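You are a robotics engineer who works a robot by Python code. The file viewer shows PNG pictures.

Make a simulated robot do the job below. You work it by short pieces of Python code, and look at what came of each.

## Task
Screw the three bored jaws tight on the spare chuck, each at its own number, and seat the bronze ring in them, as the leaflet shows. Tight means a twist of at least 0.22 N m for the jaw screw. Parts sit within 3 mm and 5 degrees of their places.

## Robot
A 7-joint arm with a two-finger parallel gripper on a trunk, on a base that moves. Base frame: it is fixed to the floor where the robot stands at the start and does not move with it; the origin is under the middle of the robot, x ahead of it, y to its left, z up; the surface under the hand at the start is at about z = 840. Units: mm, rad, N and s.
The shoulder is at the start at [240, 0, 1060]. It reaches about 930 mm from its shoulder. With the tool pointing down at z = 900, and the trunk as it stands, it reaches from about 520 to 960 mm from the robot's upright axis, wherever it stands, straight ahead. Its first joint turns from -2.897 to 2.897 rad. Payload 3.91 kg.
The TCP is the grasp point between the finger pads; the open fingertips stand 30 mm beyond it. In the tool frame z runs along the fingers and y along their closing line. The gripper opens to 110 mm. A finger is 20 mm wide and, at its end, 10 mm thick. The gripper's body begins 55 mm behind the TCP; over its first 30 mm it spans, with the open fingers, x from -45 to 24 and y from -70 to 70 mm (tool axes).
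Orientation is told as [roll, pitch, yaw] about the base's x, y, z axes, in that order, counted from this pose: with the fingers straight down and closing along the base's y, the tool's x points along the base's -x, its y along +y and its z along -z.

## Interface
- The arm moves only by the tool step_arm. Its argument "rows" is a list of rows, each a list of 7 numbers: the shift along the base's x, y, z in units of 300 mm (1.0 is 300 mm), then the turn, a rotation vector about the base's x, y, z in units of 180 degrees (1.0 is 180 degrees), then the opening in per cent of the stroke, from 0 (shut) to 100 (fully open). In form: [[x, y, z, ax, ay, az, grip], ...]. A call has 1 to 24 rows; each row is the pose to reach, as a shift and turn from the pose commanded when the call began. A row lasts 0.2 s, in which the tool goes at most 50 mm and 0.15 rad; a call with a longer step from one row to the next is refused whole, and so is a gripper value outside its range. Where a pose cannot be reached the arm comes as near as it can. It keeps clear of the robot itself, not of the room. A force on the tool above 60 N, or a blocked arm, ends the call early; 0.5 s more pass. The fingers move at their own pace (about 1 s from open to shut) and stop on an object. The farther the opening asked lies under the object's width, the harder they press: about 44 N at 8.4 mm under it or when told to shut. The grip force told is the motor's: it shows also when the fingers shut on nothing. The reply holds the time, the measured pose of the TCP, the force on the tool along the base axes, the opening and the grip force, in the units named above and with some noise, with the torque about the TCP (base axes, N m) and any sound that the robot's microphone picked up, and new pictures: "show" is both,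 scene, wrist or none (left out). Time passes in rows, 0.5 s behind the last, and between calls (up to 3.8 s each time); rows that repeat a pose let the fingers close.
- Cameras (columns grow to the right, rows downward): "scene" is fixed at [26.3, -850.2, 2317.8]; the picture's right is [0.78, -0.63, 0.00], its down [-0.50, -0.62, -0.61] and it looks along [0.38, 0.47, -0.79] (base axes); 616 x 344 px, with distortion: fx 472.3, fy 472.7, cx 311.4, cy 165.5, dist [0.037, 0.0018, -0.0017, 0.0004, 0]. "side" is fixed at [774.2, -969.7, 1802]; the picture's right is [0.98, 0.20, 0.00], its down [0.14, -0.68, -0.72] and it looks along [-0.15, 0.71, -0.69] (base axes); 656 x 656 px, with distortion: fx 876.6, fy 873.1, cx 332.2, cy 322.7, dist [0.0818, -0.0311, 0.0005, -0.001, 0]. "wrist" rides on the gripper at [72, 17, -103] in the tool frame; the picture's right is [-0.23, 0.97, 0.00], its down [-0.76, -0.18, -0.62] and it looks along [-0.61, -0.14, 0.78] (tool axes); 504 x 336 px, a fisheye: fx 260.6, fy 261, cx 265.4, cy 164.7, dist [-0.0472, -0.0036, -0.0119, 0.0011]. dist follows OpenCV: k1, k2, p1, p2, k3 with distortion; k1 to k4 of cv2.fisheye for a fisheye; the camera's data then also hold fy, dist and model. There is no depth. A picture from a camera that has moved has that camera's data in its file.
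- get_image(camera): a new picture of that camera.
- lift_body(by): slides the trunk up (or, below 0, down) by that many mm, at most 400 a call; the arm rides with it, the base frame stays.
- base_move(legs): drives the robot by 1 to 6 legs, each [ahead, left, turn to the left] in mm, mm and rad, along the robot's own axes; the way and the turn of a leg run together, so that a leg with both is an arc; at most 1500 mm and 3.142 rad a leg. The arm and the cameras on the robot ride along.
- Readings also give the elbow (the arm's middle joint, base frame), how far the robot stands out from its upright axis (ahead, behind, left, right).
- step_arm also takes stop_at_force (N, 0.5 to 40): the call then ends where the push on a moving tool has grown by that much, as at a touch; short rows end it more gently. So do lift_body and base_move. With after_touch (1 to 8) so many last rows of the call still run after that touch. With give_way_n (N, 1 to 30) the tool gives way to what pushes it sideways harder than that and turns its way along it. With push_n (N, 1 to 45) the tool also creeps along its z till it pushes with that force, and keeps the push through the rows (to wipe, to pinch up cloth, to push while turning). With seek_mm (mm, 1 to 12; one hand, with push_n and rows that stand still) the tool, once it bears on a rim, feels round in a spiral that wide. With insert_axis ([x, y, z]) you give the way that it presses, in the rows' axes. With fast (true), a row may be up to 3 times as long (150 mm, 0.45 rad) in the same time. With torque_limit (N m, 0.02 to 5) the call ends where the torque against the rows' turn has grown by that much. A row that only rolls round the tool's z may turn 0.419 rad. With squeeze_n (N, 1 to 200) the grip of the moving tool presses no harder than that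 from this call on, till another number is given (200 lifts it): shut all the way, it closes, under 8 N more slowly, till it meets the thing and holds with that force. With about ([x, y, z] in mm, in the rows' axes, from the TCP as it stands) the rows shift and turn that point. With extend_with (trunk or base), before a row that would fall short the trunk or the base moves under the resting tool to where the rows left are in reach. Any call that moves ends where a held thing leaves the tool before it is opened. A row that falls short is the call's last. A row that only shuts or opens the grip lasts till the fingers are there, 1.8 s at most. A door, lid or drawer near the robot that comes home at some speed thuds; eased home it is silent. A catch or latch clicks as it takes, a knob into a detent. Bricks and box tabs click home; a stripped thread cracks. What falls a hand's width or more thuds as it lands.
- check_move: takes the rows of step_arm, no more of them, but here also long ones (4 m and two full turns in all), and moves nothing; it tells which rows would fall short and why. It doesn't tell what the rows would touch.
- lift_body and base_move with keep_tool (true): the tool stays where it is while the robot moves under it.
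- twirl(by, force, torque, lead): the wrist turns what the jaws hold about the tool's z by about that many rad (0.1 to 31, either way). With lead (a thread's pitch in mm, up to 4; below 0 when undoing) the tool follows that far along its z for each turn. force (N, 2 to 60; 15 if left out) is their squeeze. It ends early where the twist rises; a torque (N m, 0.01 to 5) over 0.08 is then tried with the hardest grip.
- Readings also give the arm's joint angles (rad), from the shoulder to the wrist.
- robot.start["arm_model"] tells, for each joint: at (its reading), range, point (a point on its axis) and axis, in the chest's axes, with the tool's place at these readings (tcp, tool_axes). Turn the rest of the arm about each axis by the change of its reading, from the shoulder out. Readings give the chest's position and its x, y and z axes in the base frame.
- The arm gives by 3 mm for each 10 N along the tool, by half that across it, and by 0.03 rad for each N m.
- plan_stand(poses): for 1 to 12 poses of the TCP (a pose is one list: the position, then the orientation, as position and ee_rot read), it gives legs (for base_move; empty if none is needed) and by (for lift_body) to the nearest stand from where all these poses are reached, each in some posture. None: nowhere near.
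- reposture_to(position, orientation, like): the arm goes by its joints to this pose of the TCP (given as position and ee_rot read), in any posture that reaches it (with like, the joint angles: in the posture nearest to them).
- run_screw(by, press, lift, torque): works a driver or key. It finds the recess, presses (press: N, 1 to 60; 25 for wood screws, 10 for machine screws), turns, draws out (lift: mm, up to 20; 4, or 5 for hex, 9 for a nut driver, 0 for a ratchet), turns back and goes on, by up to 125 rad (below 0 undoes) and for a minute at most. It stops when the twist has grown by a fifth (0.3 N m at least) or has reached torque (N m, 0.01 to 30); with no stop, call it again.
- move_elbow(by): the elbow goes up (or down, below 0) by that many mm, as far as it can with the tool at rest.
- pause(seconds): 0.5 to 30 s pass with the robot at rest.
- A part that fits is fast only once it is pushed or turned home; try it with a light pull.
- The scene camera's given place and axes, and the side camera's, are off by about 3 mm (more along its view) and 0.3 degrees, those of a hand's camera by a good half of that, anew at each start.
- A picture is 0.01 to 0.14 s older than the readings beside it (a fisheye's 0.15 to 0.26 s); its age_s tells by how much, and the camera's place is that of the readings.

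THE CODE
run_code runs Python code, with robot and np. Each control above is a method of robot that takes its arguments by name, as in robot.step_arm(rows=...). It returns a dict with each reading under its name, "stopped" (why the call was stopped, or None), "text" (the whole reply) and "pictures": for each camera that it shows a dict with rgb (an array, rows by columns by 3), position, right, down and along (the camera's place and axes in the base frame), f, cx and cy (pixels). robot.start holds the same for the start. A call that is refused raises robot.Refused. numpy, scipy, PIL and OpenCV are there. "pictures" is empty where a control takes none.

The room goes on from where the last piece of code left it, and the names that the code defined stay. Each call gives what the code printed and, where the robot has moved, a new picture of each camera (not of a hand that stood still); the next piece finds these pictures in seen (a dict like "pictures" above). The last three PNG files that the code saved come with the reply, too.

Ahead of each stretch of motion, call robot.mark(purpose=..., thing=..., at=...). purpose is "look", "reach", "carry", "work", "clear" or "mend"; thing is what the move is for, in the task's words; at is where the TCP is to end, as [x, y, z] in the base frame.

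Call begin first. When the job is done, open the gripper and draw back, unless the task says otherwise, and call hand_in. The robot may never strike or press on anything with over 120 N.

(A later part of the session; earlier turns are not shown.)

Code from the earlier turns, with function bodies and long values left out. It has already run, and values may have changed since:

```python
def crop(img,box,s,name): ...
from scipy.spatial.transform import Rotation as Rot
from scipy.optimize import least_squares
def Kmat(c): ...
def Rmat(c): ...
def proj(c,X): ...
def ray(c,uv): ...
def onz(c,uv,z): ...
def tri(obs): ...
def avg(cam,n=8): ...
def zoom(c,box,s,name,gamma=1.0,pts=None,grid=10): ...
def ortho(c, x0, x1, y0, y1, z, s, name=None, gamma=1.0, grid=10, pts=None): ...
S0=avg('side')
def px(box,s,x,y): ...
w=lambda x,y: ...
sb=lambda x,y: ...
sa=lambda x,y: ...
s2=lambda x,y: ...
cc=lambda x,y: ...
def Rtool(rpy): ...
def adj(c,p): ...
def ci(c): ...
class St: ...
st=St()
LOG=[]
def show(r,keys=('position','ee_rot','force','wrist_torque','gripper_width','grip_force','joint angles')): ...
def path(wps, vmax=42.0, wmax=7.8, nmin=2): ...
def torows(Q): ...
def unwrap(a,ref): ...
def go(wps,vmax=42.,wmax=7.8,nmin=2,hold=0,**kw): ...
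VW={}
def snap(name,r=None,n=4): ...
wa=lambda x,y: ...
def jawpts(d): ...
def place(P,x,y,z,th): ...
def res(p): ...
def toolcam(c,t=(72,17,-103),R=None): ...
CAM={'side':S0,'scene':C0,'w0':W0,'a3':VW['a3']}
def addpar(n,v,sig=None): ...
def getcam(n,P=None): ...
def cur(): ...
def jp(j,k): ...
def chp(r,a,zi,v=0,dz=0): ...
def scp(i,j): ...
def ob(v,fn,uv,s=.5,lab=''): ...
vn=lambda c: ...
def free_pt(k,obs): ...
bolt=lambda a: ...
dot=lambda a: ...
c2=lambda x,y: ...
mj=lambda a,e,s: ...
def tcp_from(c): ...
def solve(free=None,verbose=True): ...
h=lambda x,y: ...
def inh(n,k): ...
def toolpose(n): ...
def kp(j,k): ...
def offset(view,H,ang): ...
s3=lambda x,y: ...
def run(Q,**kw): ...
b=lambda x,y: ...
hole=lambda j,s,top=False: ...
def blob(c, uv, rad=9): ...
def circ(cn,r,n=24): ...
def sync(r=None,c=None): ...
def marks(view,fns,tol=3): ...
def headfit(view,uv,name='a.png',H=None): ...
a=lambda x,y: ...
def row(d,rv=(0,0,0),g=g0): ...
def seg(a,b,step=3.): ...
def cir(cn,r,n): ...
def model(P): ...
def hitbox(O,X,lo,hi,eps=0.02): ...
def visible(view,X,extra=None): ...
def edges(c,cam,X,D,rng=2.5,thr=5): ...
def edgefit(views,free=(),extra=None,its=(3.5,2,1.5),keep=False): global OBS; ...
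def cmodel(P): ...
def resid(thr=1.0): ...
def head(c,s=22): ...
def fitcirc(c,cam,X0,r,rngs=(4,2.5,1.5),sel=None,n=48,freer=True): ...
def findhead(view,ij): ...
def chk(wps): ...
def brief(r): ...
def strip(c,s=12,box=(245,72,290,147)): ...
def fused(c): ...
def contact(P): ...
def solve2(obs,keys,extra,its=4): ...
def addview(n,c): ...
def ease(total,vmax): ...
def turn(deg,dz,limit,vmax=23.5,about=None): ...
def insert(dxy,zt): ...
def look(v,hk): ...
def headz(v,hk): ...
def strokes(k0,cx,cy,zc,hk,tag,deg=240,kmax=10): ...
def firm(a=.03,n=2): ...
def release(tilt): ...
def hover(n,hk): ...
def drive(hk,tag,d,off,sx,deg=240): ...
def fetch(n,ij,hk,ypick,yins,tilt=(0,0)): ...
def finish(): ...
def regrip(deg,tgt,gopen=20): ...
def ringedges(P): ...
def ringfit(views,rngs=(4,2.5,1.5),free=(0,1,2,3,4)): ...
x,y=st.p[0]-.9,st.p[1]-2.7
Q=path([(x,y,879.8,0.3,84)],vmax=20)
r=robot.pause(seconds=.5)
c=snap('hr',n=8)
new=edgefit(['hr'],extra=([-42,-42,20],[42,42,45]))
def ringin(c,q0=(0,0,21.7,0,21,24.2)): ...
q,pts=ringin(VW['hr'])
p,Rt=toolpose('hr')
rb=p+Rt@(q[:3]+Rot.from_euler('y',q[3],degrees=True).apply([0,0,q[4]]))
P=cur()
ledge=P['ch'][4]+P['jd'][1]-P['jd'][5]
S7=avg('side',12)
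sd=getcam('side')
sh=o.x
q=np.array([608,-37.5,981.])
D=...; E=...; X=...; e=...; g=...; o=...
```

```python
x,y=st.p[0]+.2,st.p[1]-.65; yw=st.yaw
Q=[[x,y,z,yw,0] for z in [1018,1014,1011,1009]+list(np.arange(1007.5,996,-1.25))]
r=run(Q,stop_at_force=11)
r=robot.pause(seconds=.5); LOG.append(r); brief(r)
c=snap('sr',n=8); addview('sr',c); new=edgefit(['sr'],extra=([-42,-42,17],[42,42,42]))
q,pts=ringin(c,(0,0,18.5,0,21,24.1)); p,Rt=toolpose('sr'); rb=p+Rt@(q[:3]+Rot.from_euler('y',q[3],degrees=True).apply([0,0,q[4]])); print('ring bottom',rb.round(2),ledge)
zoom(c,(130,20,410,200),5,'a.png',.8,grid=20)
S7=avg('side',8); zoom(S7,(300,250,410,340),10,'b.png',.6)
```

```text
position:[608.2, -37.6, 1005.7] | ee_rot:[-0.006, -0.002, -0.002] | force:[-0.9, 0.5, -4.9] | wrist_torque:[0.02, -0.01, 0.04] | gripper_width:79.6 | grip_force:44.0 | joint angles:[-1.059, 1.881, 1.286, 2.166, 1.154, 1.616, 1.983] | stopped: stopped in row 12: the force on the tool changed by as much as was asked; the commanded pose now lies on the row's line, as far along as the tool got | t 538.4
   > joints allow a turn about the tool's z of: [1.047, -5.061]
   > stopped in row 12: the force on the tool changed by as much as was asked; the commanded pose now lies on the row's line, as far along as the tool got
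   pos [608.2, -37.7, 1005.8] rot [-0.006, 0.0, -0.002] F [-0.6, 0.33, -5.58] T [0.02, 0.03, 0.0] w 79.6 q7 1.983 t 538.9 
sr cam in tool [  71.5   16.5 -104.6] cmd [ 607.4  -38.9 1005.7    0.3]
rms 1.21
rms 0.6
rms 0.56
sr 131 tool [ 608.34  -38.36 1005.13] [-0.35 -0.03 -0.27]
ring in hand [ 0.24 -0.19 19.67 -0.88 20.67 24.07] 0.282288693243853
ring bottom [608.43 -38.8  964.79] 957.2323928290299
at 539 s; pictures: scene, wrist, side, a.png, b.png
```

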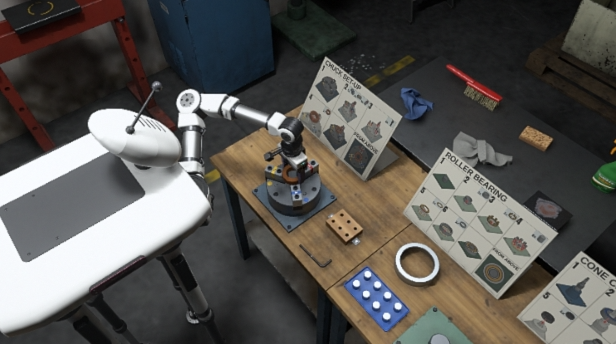

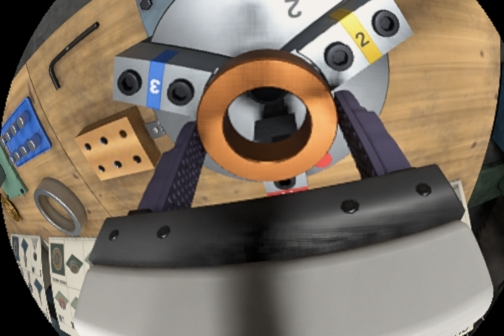

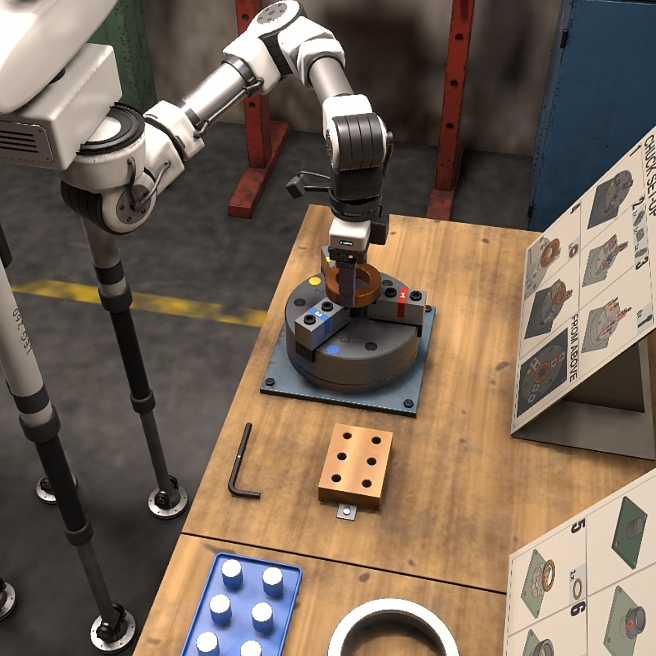

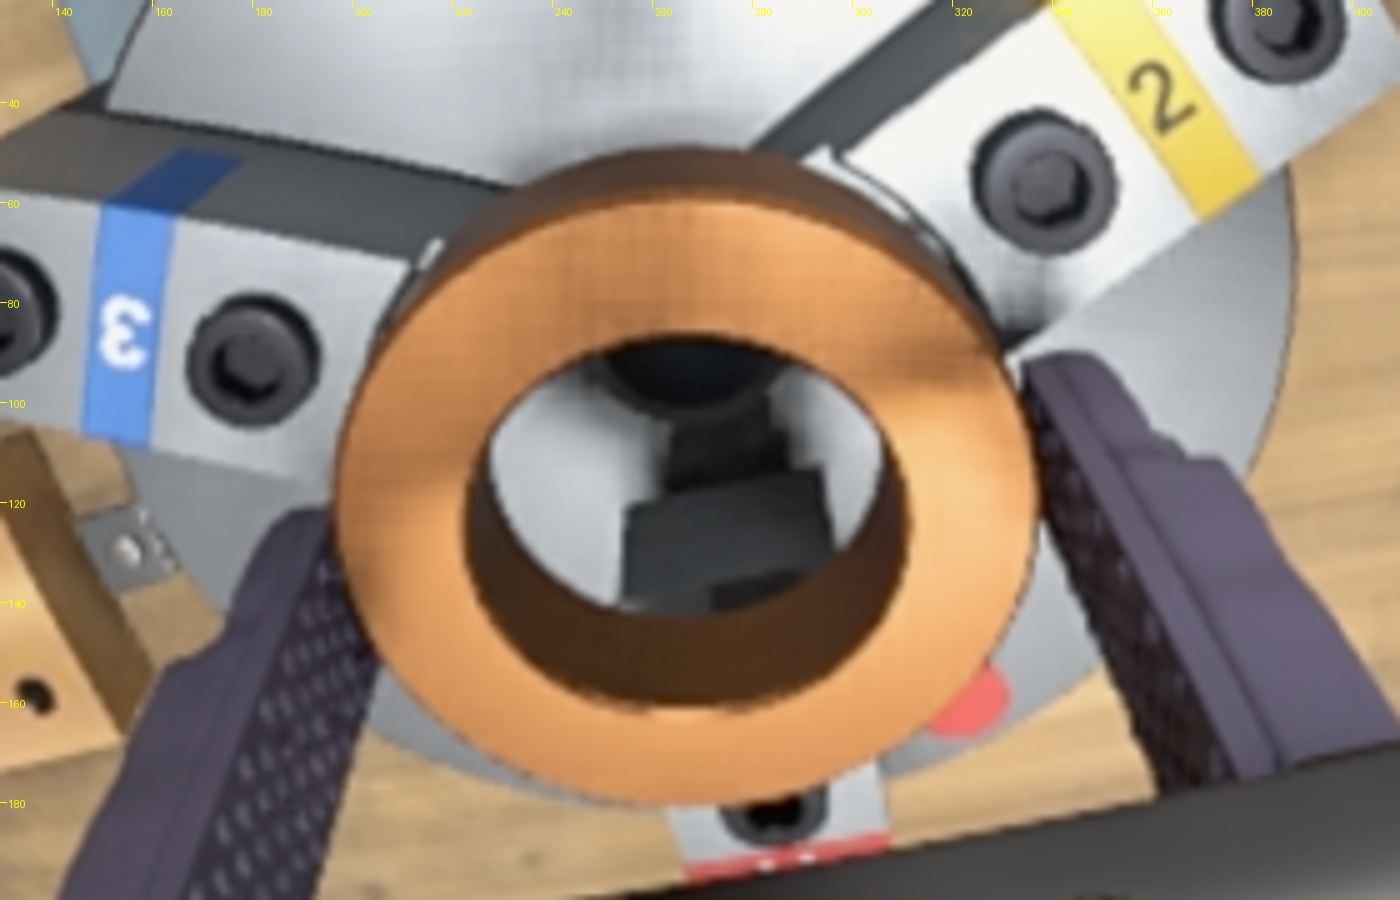

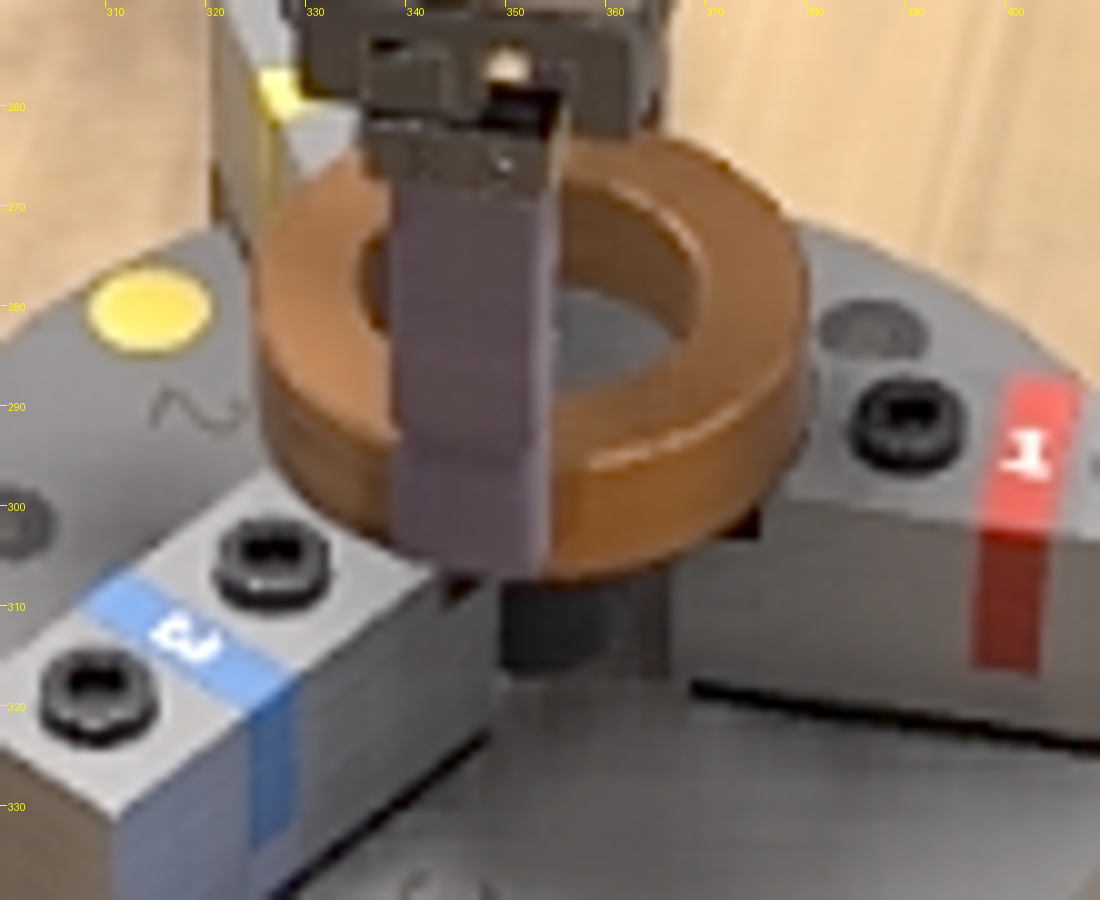

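```python
robot.mark(purpose='work',thing='bronze ring',at=[608,-38,997.5])
dxy=np.array([-.45,.4]); zs=[0,-1,-2,-3,-4,-5,-6,-7,-8,-9,-9.5]
rows=[[dxy[0]/300,dxy[1]/300,z/300,.005/np.pi,0.,0.,0.] for z in zs]
r=robot.step_arm(rows=rows,stop_at_force=20); LOG.append(r); show(r)
r=robot.pause(seconds=.5); LOG.append(r); brief(r)
c=snap('sr2',n=8); sync(c=c); addview('sr2',c); new=edgefit(['sr2'],extra=([-42,-42,17],[42,42,42]))
q,pts=ringin(c,(0,0,19,0,21,24.1)); p,Rt=toolpose('sr2'); rb=p+Rt@(q[:3]+Rot.from_euler('y',q[3],degrees=True).apply([0,0,q[4]])); print('ring bottom',rb.round(2),ledge)
zoom(c,(130,20,410,200),5,'a.png',.8,grid=20)
S7=avg('side',8); zoom(S7,(300,250,410,340),10,'b.png',.6)
```

```text
position:[606.9, -37.9, 1002.5] | ee_rot:[0.007, -0.009, 0.0] | force:[-2.4, 1.3, 10.9] | wrist_torque:[0.02, -0.1, 0.03] | gripper_width:79.6 | grip_force:44.1 | joint angles:[-1.056, 1.883, 1.293, 2.175, 1.168, 1.613, 1.972] | stopped: None | t 541.4
   > joints allow a turn about the tool's z of: [1.047, -5.061]
   pos [606.9, -37.9, 1002.2] rot [0.007, -0.009, 0.0] F [-1.14, 0.91, 10.71] T [-0.01, -0.05, 0.03] w 79.6 q7 1.972 t 542.0 
sr2 cam in tool [  72.2   17.3 -104.1] cmd [ 607.4  -38.9 1005.7    0.3]
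rms 1.08
rms 0.59
rms 0.54
sr2 132 tool [ 607.21  -38.54 1002.29] [ 0.35 -0.63 -0.13]
ring in hand [ 0.66 -0.27 19.88 -4.96 20.89 24.1 ] 0.28862603812674864
ring bottom [608.79 -38.56 961.61] 957.2323928290299
at 542 s; pictures: scene, wrist, side, a.png, b.png
```

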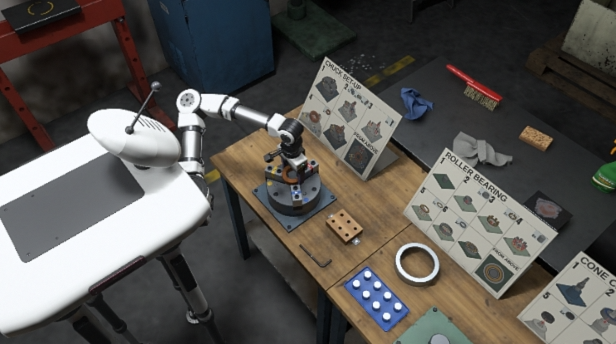

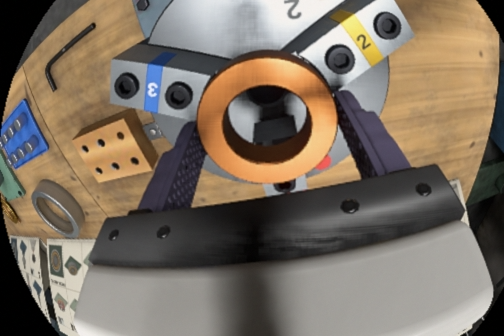

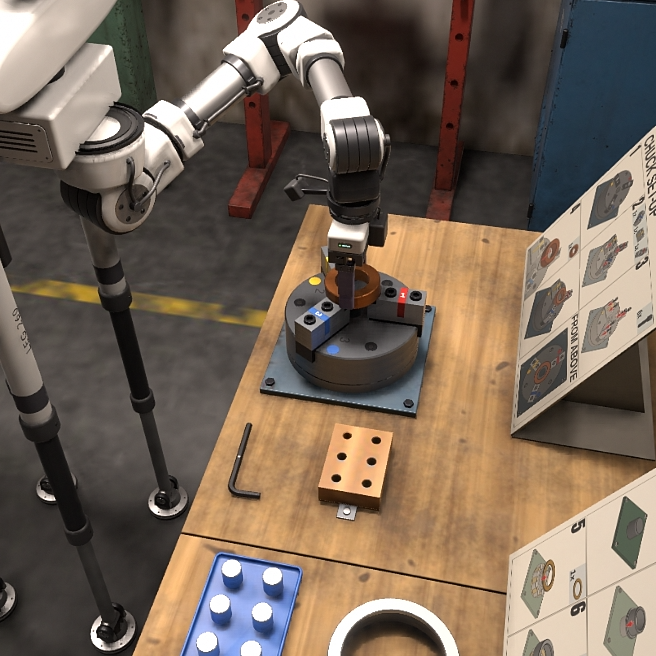

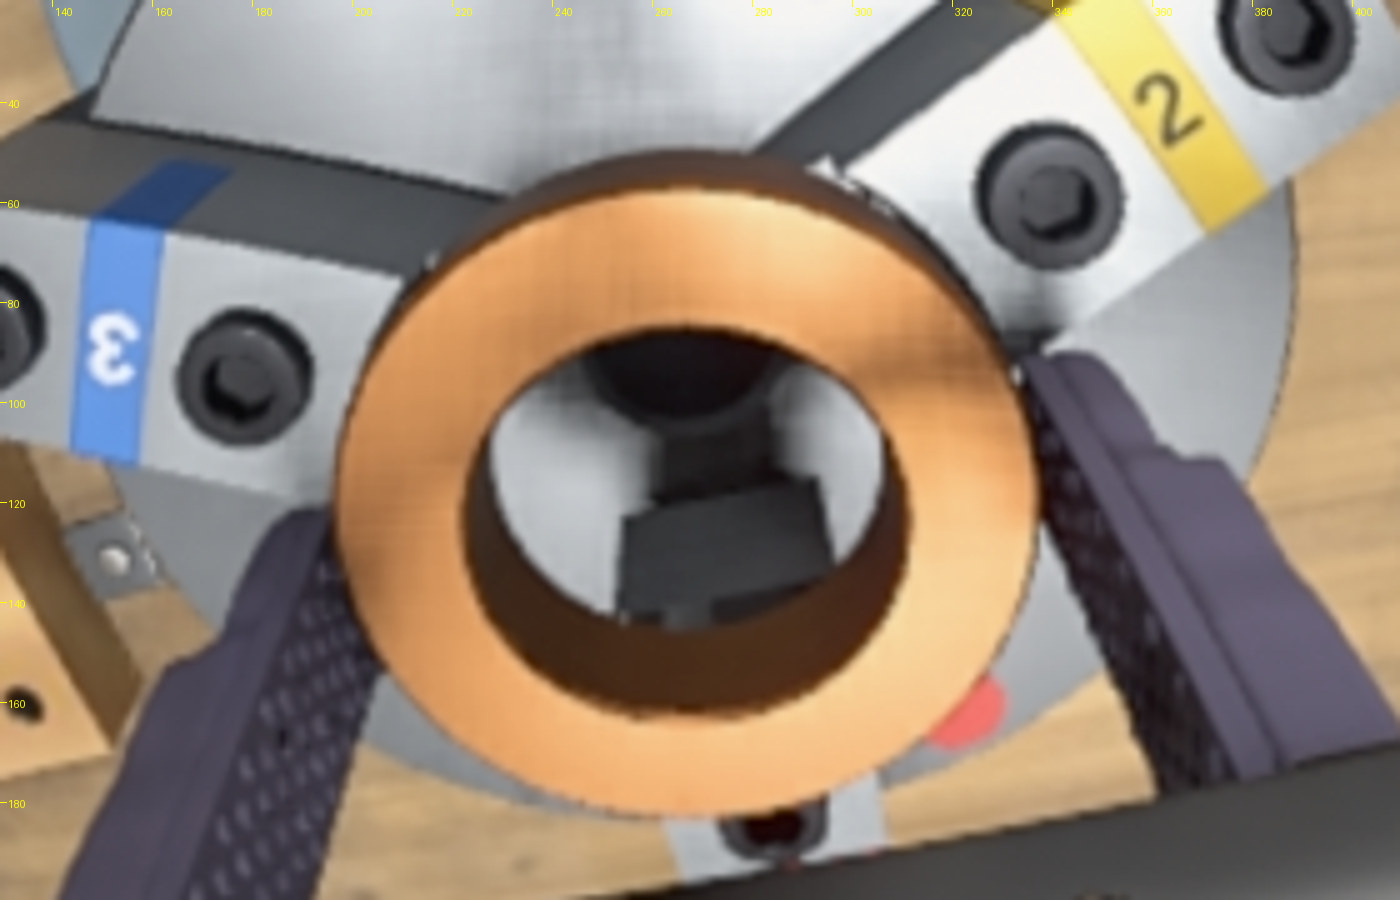

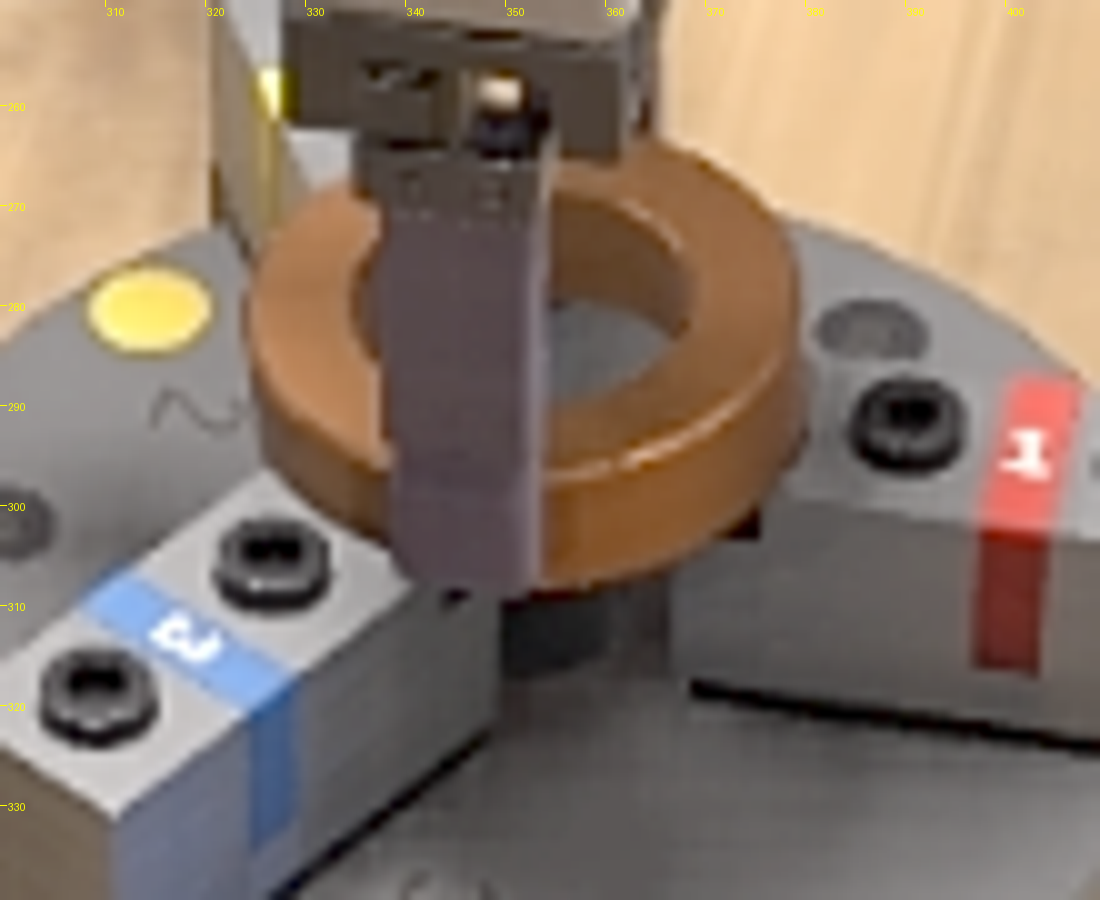

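```python
robot.mark(purpose='mend',thing='bronze ring',at=[610.5,-38.3,1007])
seq=[(0,2.5,0),(0,5,0),(-.3,7,1.6),(-.6,8.8,3.3),(-.9,10.3,4.9),(-.9,10.3,4.9)]
rows=[[dx/300,0.,dz/300,-.003/np.pi*(a_/4.9),a_/180,0.,0.] for dx,dz,a_ in seq]
r=robot.step_arm(rows=rows,about=[1.15,0,-40.7]); LOG.append(r); show(r)
r=robot.pause(seconds=.5); LOG.append(r); brief(r)
c=snap('sr3',n=8); sync(c=c); addview('sr3',c); new=edgefit(['sr3'],extra=([-44,-42,14],[44,42,46]))
def ringpose(v,q0):
    q,pts=ringin(VW[v],q0); p,Rt=toolpose(v); Rr=Rt@Rot.from_euler('y',q[3],degrees=True).as_matrix()
    rb=p+Rt@q[:3]+Rr@[0,0,q[4]]; print('ring bottom',rb.round(2),'axis lean (deg, toward +x,+y)',np.degrees(-Rr[:2,2]).round(2)); return q,rb
q,rb=ringpose('sr3',(.6,0,19.8,-5,21,24.1))
zoom(c,(130,20,410,200),5,'a.png',.8,grid=20)
S7=avg('side',8); zoom(S7,(300,250,410,340),10,'b.png',.6)
```

```text
position:[610.1, -37.6, 1006.7] | ee_rot:[0.004, 0.082, 0.0] | force:[-0.1, 0.4, -5.6] | wrist_torque:[-0.04, 0.0, 0.01] | gripper_width:79.6 | grip_force:44.1 | joint angles:[-1.023, 1.881, 1.311, 2.105, 1.1, 1.663, 2.002] | stopped: None | t 543.2
   > joints allow a turn about the tool's z of: [1.047, -5.061]
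   pos [609.9, -37.6, 1006.7] rot [0.003, 0.08, 0.0] F [0.01, -0.36, -5.61] T [-0.01, 0.02, -0.03] w 79.6 q7 2.002 t 543.7 
sr3 cam in tool [  71.3   16.9 -103. ] cmd [ 606.6  -37.9 1002.4   -0. ]
rms 1.09
rms 0.63
rms 0.58
sr3 135 tool [ 610.66  -38.04 1005.84] [ 0.17  4.6  -0.03]
ring in hand [ 0.53 -0.29 19.79 -6.13 22.33 24.87] 0.26591631846393593
ring bottom [609.14 -38.2  963.83] axis lean (deg, toward +x,+y) [-1.53 -0.17]
at 544 s; pictures: scene, wrist, side, a.png, b.png
```

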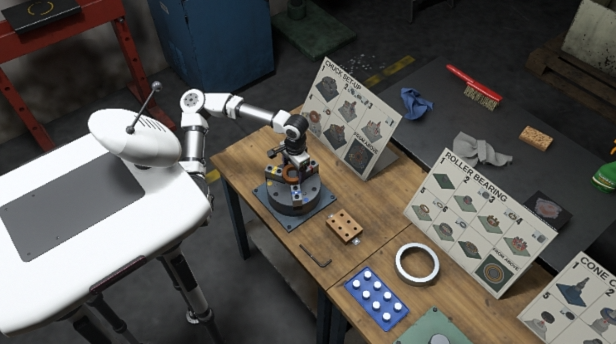

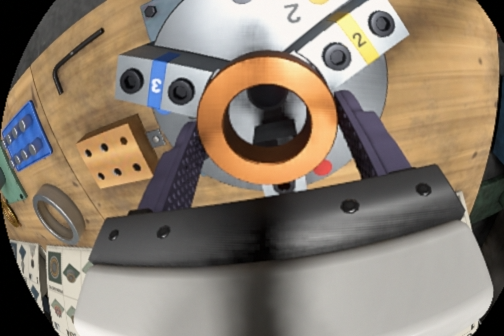

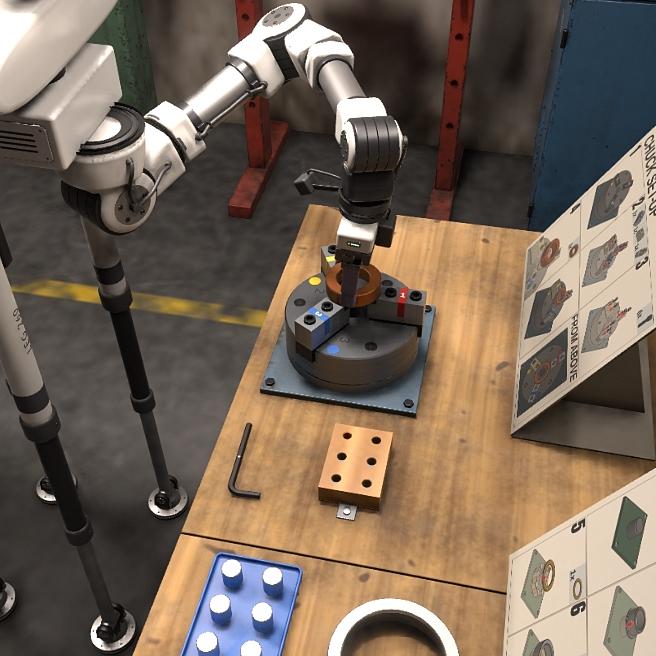

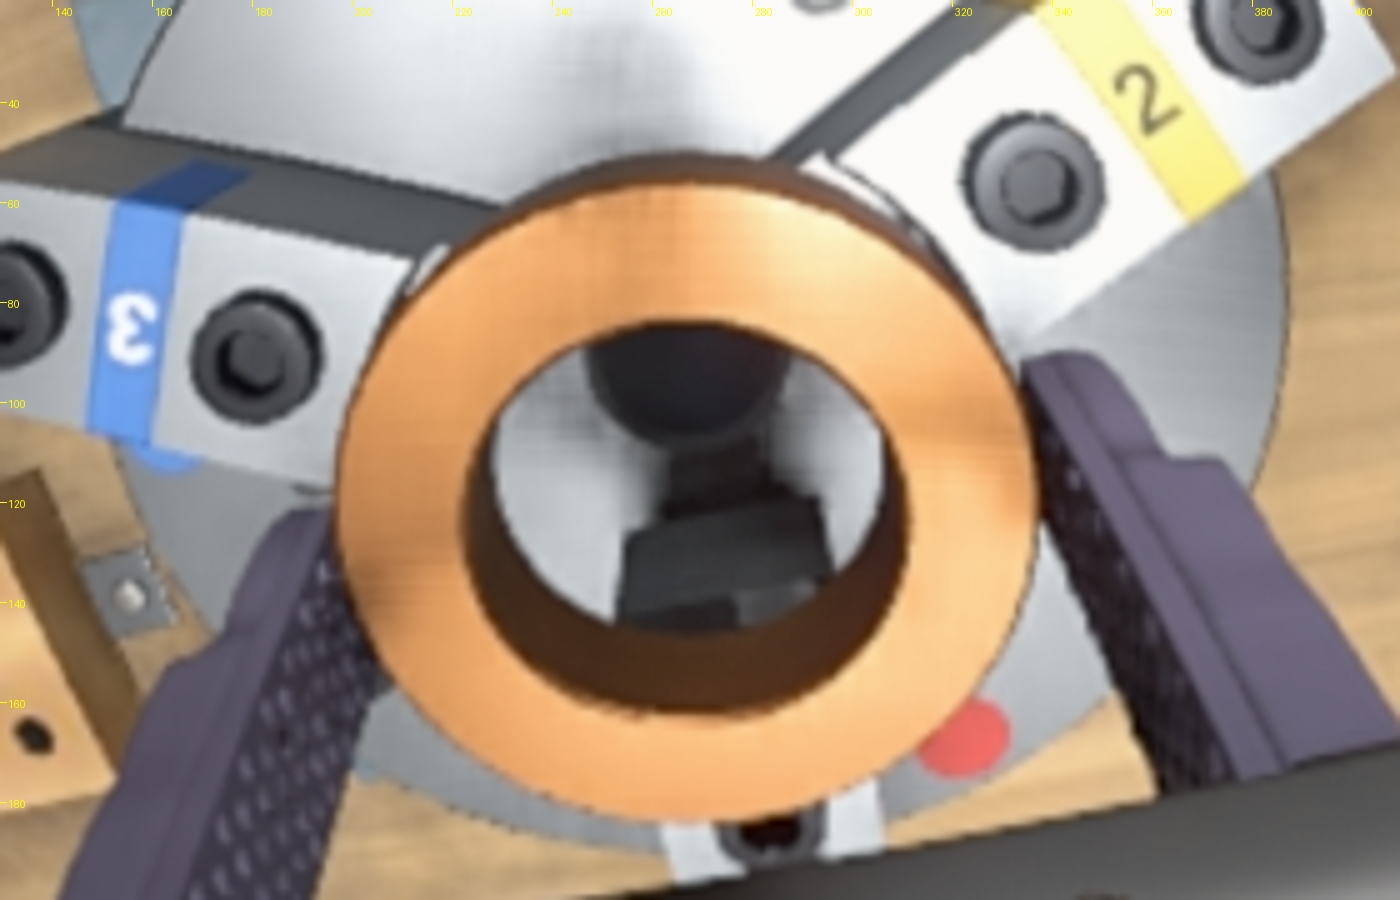

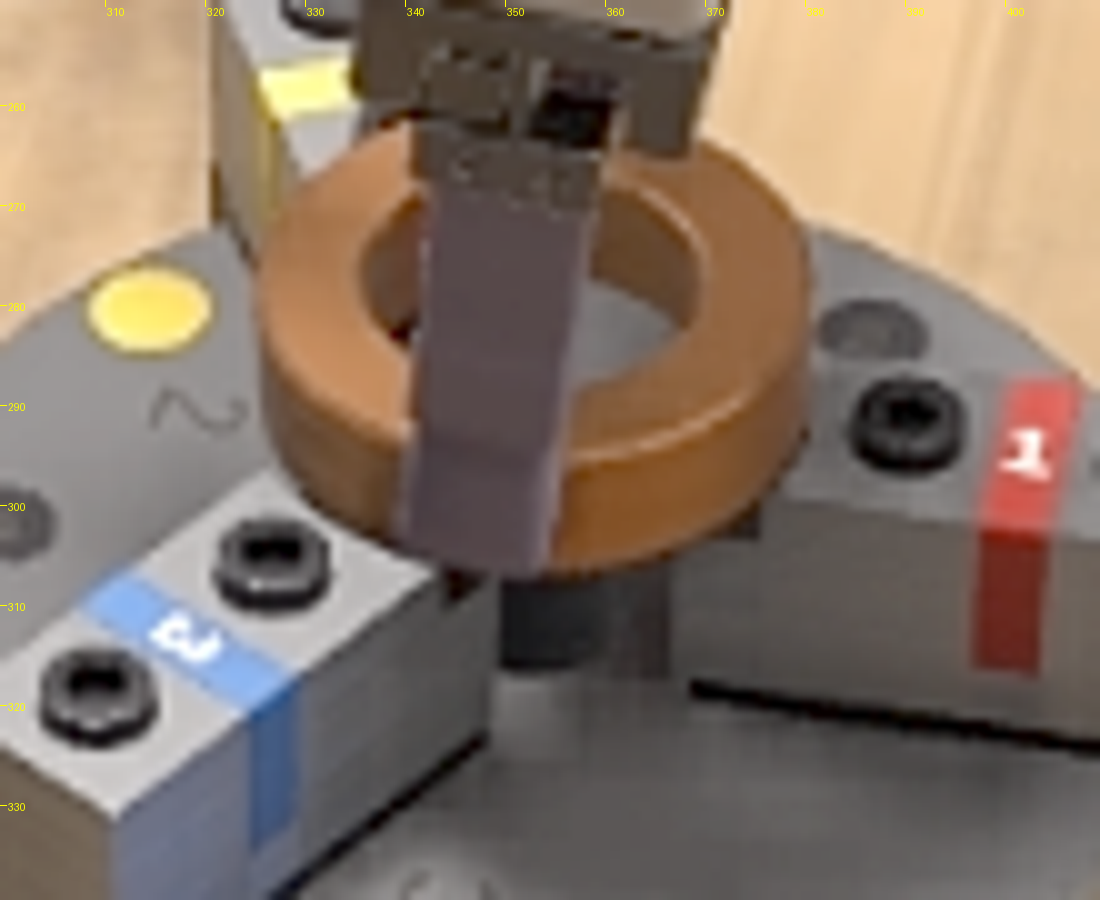

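```python
def ringboth(v,Sx,q0,h=21.,name='a.png'):
    cam=getcam(v); c=CAM[v]; sd=getcam('side'); q=np.array(q0,float); p,Rt=toolpose(v)
    def E(q):
        R=Rot.from_euler('xy',q[3:5],degrees=True).as_matrix(); out=[]
        for r_,z,n in((q[5],h-.8,72),(q[5],.8,72),(q[6],h-.6,48),(q[6],.6,48)):
            X,D=cir([0,0,z],r_,n); out.append((X@R.T+q[:3],D@R.T,X))
        return out
    for rng in(3,2,1.3):
        obs=[]
        for img,cm,shf,isside in((c,cam,0,False),(Sx,sd,sh,True)):
            for i,(X,D,L) in enumerate(E(q)):
                e,g=edges(img,cm,X,D,rng,thr=3); n=L*[1,1,0]; vv=(cm['position']-X)*[1,1,0]; f=(n*vv).sum(1)/np.linalg.norm(n,axis=1)/np.linalg.norm(vv,axis=1)
                g&=[f<-.05,f>.25,f>.1,f<-.5][i]
                if isside:
                    g&=(np.abs(X[:,0]-608)>17)
                    if i==1: g&=X[:,0]>615
                    if i==3: g&=X[:,0]>612
                obs.append((cm,shf,i,e,g))
        def res(q):
            Eq=E(q); return np.r_[np.concatenate([((proj(cm,Eq[i][0])+shf-e[:,:2])*e[:,2:]).sum(1)[g]/.4 for cm,shf,i,e,g in obs]),(q[5]-40)/.2,(q[6]-24.1)/.2]
        o=least_squares(res,q,loss='cauchy'); q=o.x
    print(v,'ring bottom',q[:3].round(2),'rx,ry',q[3:5].round(2),'radii',q[5:].round(2),'err',(np.median(np.abs(o.fun))*.4).round(2))
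    Eq=E(q); zoom(Sx,(310,250,400,325),12,name,.7,pts=np.concatenate([proj(sd,X)+sh for X,D,L in Eq[:3]]))
    return q
q3=ringboth('sr3',S7,[609,-38.2,965,0,-1.5,40,24.1])
# the bore of the jaws: wall foot as seen from inside
for v,a_ in(('wA',0),('vend',0),('xend',0),('hs5',0),('hs6',0),('t2',0),('t3',0),('t8',0)):
    pass
ortho(dict(getcam('hs6'),rgb=CAM['hs6']['rgb']),555,660,-90,15,967.42,9,'b.png',.8,pts=circ([607.92,-38.13,0],40,90))
ortho(dict(getcam('vend'),rgb=CAM['vend']['rgb']),615,665,-62,-12,957.23,18,'c.png',.8,pts=circ([607.92,-38.13,0],40,120))
```

```text
sr3 ring bottom [608.44 -37.96 966.49] rx,ry [ 0.92 -1.99] radii [39.72 24.17] err 0.26
at 544 s; pictures: a.png, b.png, c.png
```

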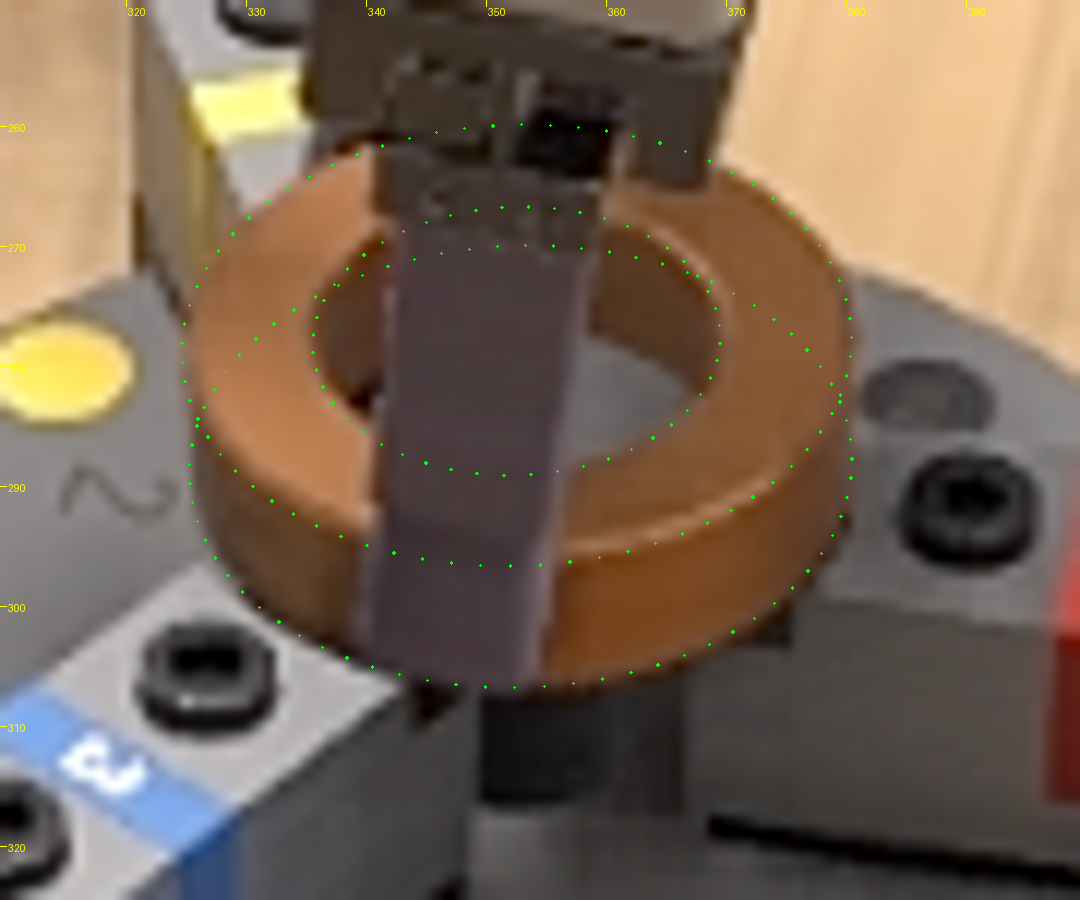

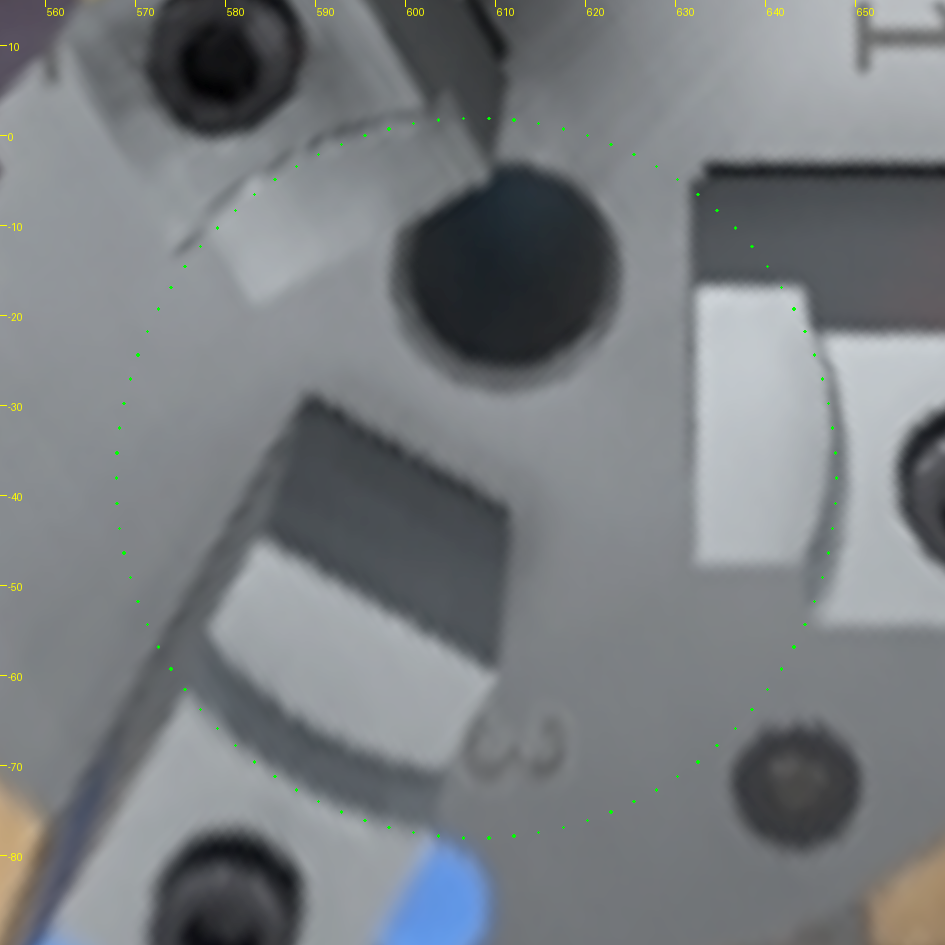

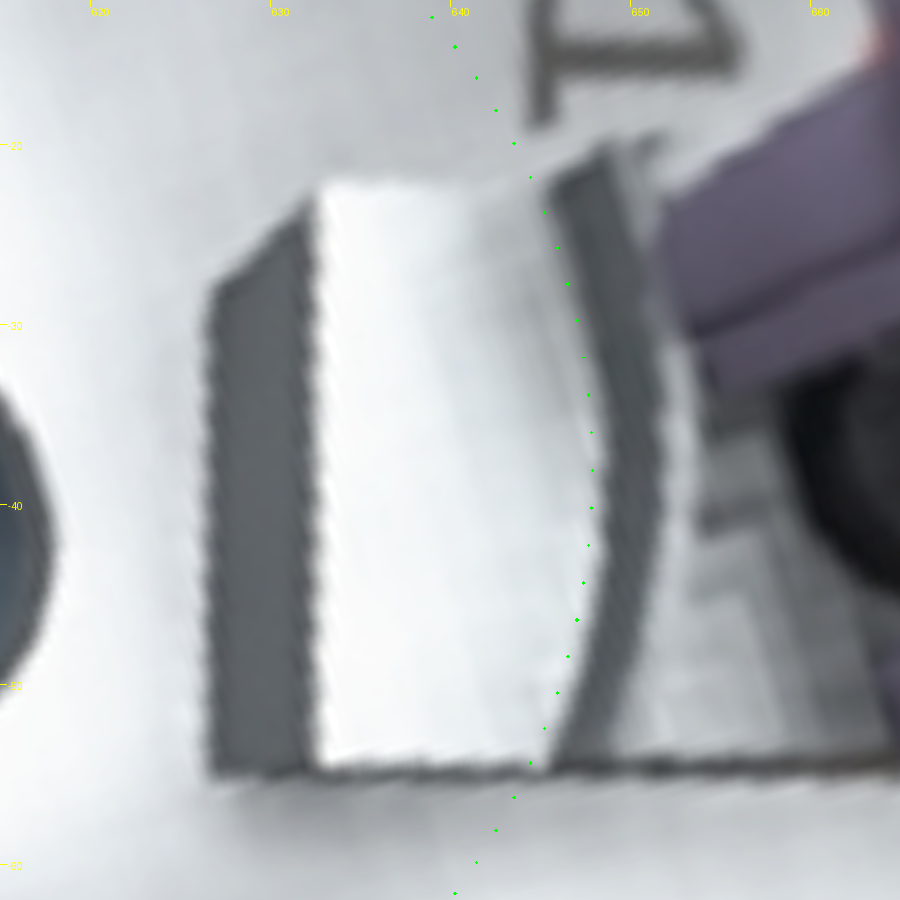

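```python
robot.mark(purpose='mend',thing='bronze ring',at=[611.5,-38.2,997])
seq=[(-.8,-.3,0),(-1.5,-.6,0),(-1.5,-1.6,.5),(-1.5,-2.8,1.),(-1.4,-4,1.5),(-1.2,-5.2,1.8),(-1.,-6.4,1.8),(-1,-7.6,1.8),(-1,-8.8,1.8),(-1,-10,1.8),(-1,-11,1.8),(-1,-11.8,1.8)]
rows=[[dx/300,-.15/300,dz/300,-.002/np.pi,a_/180,0.,0.] for dx,dz,a_ in seq]
r=robot.step_arm(rows=rows,about=[-2.2,0,-39.4],stop_at_force=12); LOG.append(r); show(r)
r=robot.pause(seconds=.5); LOG.append(r); brief(r)
c=snap('sr4',n=8); sync(c=c); addview('sr4',c); new=edgefit(['sr4'],extra=([-44,-42,14],[44,42,46]))
p,Rt=toolpose('sr4'); S8=avg('side',8)
q4=ringboth('sr4',S8,[607.8,-38.1,p[2]-39.3,0,0,40,24.1])
zoom(c,(130,20,410,200),5,'b.png',.8,grid=20)
```

```text
position:[609.3, -37.7, 1005.1] | ee_rot:[0.001, 0.113, -0.003] | force:[0.3, -0.4, -4.3] | wrist_torque:[-0.01, 0.02, 0.02] | gripper_width:79.6 | grip_force:43.9 | joint angles:[-1.012, 1.874, 1.319, 2.087, 1.084, 1.677, 2.011] | stopped: stopped in row 8: the force on the tool changed by as much as was asked; the commanded pose now lies on the row's line, as far along as the tool got | t 545.8
   > joints allow a turn about the tool's z of: [1.047, -5.061]
   > stopped in row 8: the force on the tool changed by as much as was asked; the commanded pose now lies on the row's line, as far along as the tool got
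   pos [609.5, -37.6, 1005.1] rot [-0.001, 0.113, -0.003] F [-0.46, -0.34, -6.37] T [0.03, -0.03, 0.02] w 79.6 q7 2.011 t 546.3 
sr4 cam in tool [  70.9   15.7 -104.4] cmd [ 609.9  -37.7 1006.2    0. ]
rms 1.14
rms 0.63
rms 0.55
sr4 146 tool [ 610.97  -38.27 1004.54] [-0.02  6.45 -0.12]
sr4 ring bottom [607.4  -38.29 965.09] rx,ry [0.06 0.68] radii [39.83 24.13] err 0.3
at 546 s; pictures: scene, wrist, side, a.png, b.png
```

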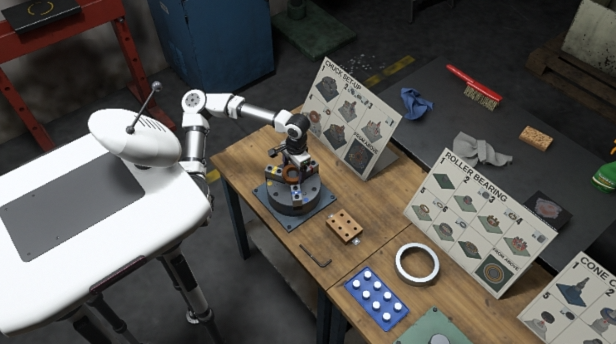

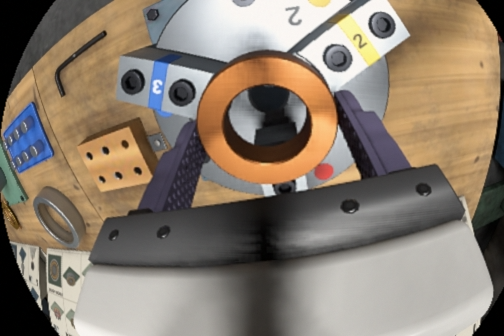

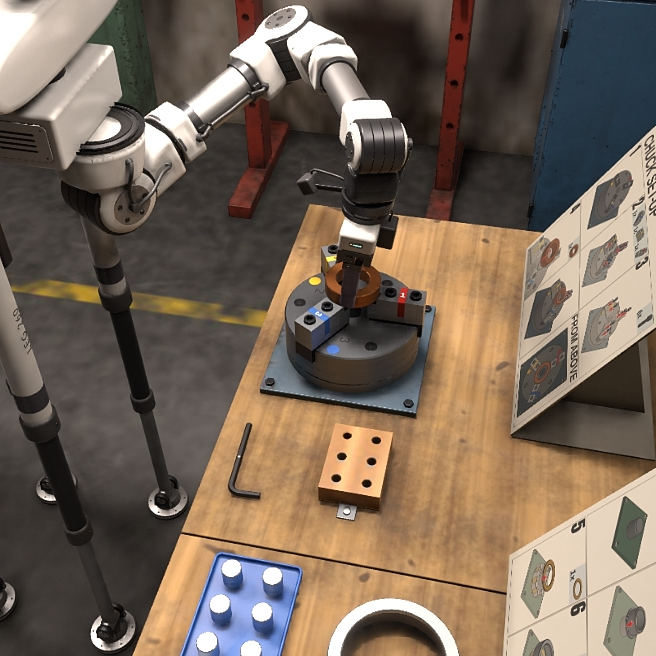

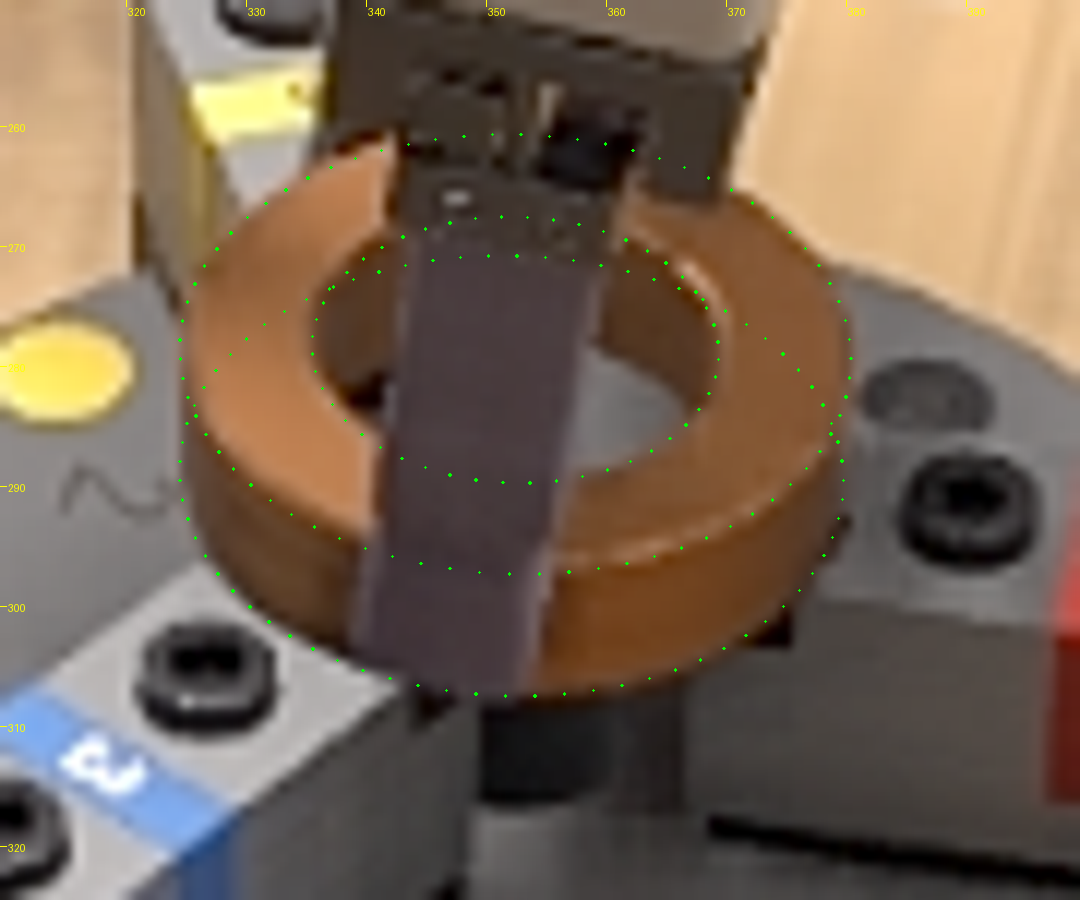

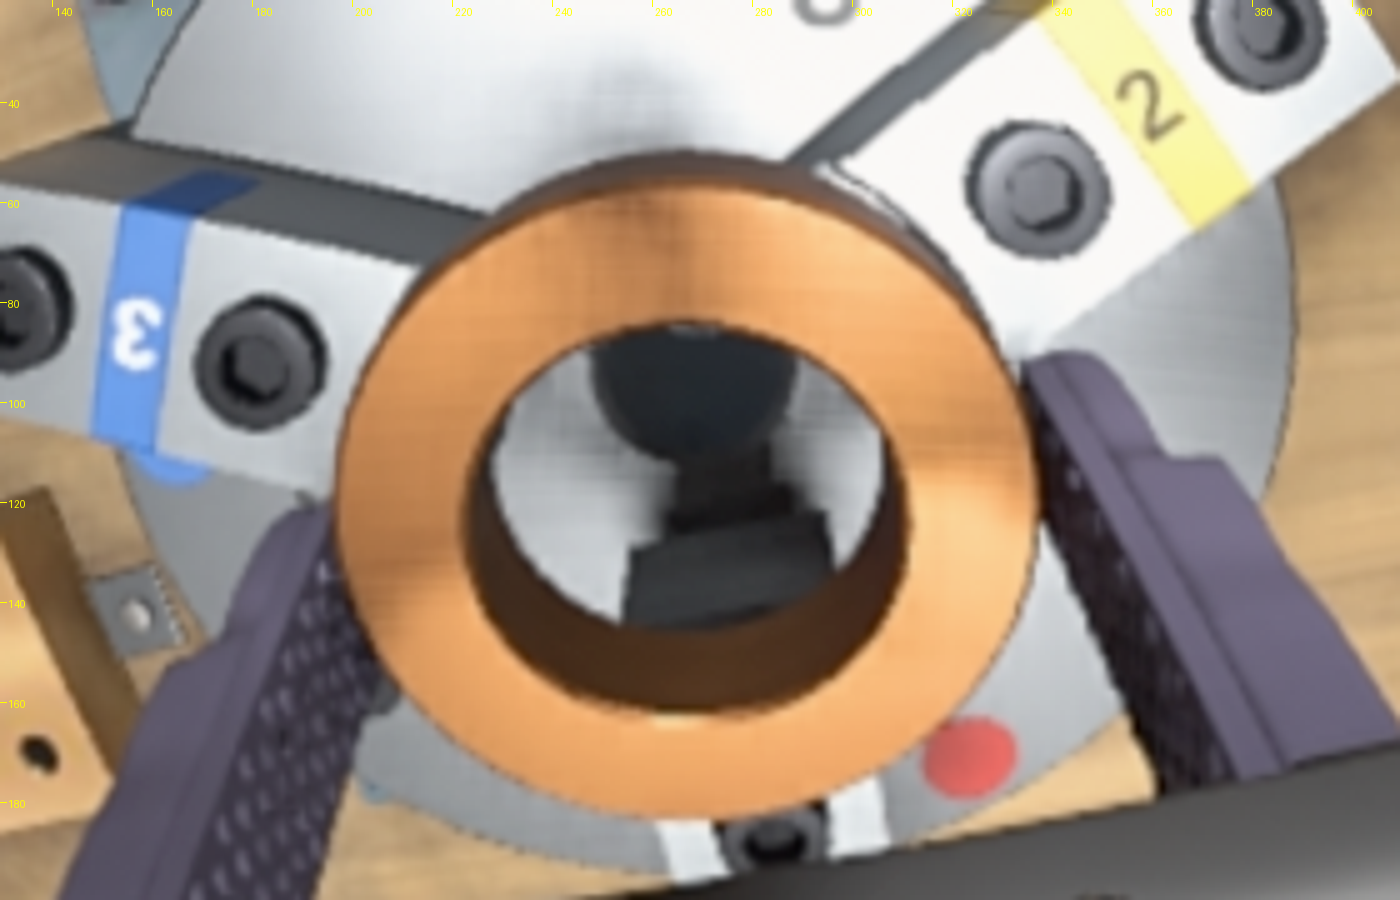

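```python
rows=[[.45/300,.1/300,.3/300,0.,-.5/180,0.,0.]]
r=robot.step_arm(rows=rows,about=[-3.5,0,-39.4]); LOG.append(r); brief(r)
r=robot.step_arm(rows=[[0.,0.,0.,0.,0.,0.,0.]]*10,push_n=10,seek_mm=1.5,insert_axis=[0,0,-1]); LOG.append(r); show(r)
r=robot.pause(seconds=.5); LOG.append(r); brief(r)
c=snap('sr5',n=8); sync(c=c); addview('sr5',c); new=edgefit(['sr5'],extra=([-44,-42,14],[44,42,46]))
p,Rt=toolpose('sr5'); S8=avg('side',8)
q5=ringboth('sr5',S8,[607.8,-38.1,p[2]-39.3,0,0,40,24.1])
zoom(c,(130,20,410,200),5,'b.png',.8,grid=20)
```

```text
pos [609.5, -37.6, 1005.1] rot [-0.001, 0.113, -0.003] F [0.4, 0.5, -5.7] T [0.0, -0.05, 0.01] w 79.6 q7 2.011 t 546.5 
position:[613.2, -39.1, 1003.7] | ee_rot:[-0.003, 0.101, -0.043] | force:[5.5, 8.1, 4.0] | wrist_torque:[-0.3, -0.04, -0.22] | gripper_width:79.6 | grip_force:43.9 | joint angles:[-1.007, 1.852, 1.309, 2.093, 1.103, 1.693, 2.039] | stopped: None | t 563.3
   > mean force: [1.59, 2.78, 1.95]
   > joints allow a turn about the tool's z of: [1.047, -5.061]
   > the tool went since the first touch: [0.3, 0.0, -0.8]
   pos [613.2, -39.1, 1003.7] rot [-0.003, 0.103, -0.043] F [5.42, 7.52, 3.08] T [-0.2, -0.07, -0.17] w 79.6 q7 2.039 t 563.8 
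sr5 cam in tool [  73.4   16.4 -102.2] cmd [ 609.9  -38.1 1005.3   -0.1]
rms 1.28
rms 0.66
rms 0.58
sr5 138 tool [ 611.57  -38.43 1003.62] [-0.16  6.04 -2.52]
sr5 ring bottom [607.51 -38.28 964.68] rx,ry [-0.22  3.51] radii [39.8  23.99] err 0.23
at 564 s; pictures: scene, wrist, side, a.png, b.png
```

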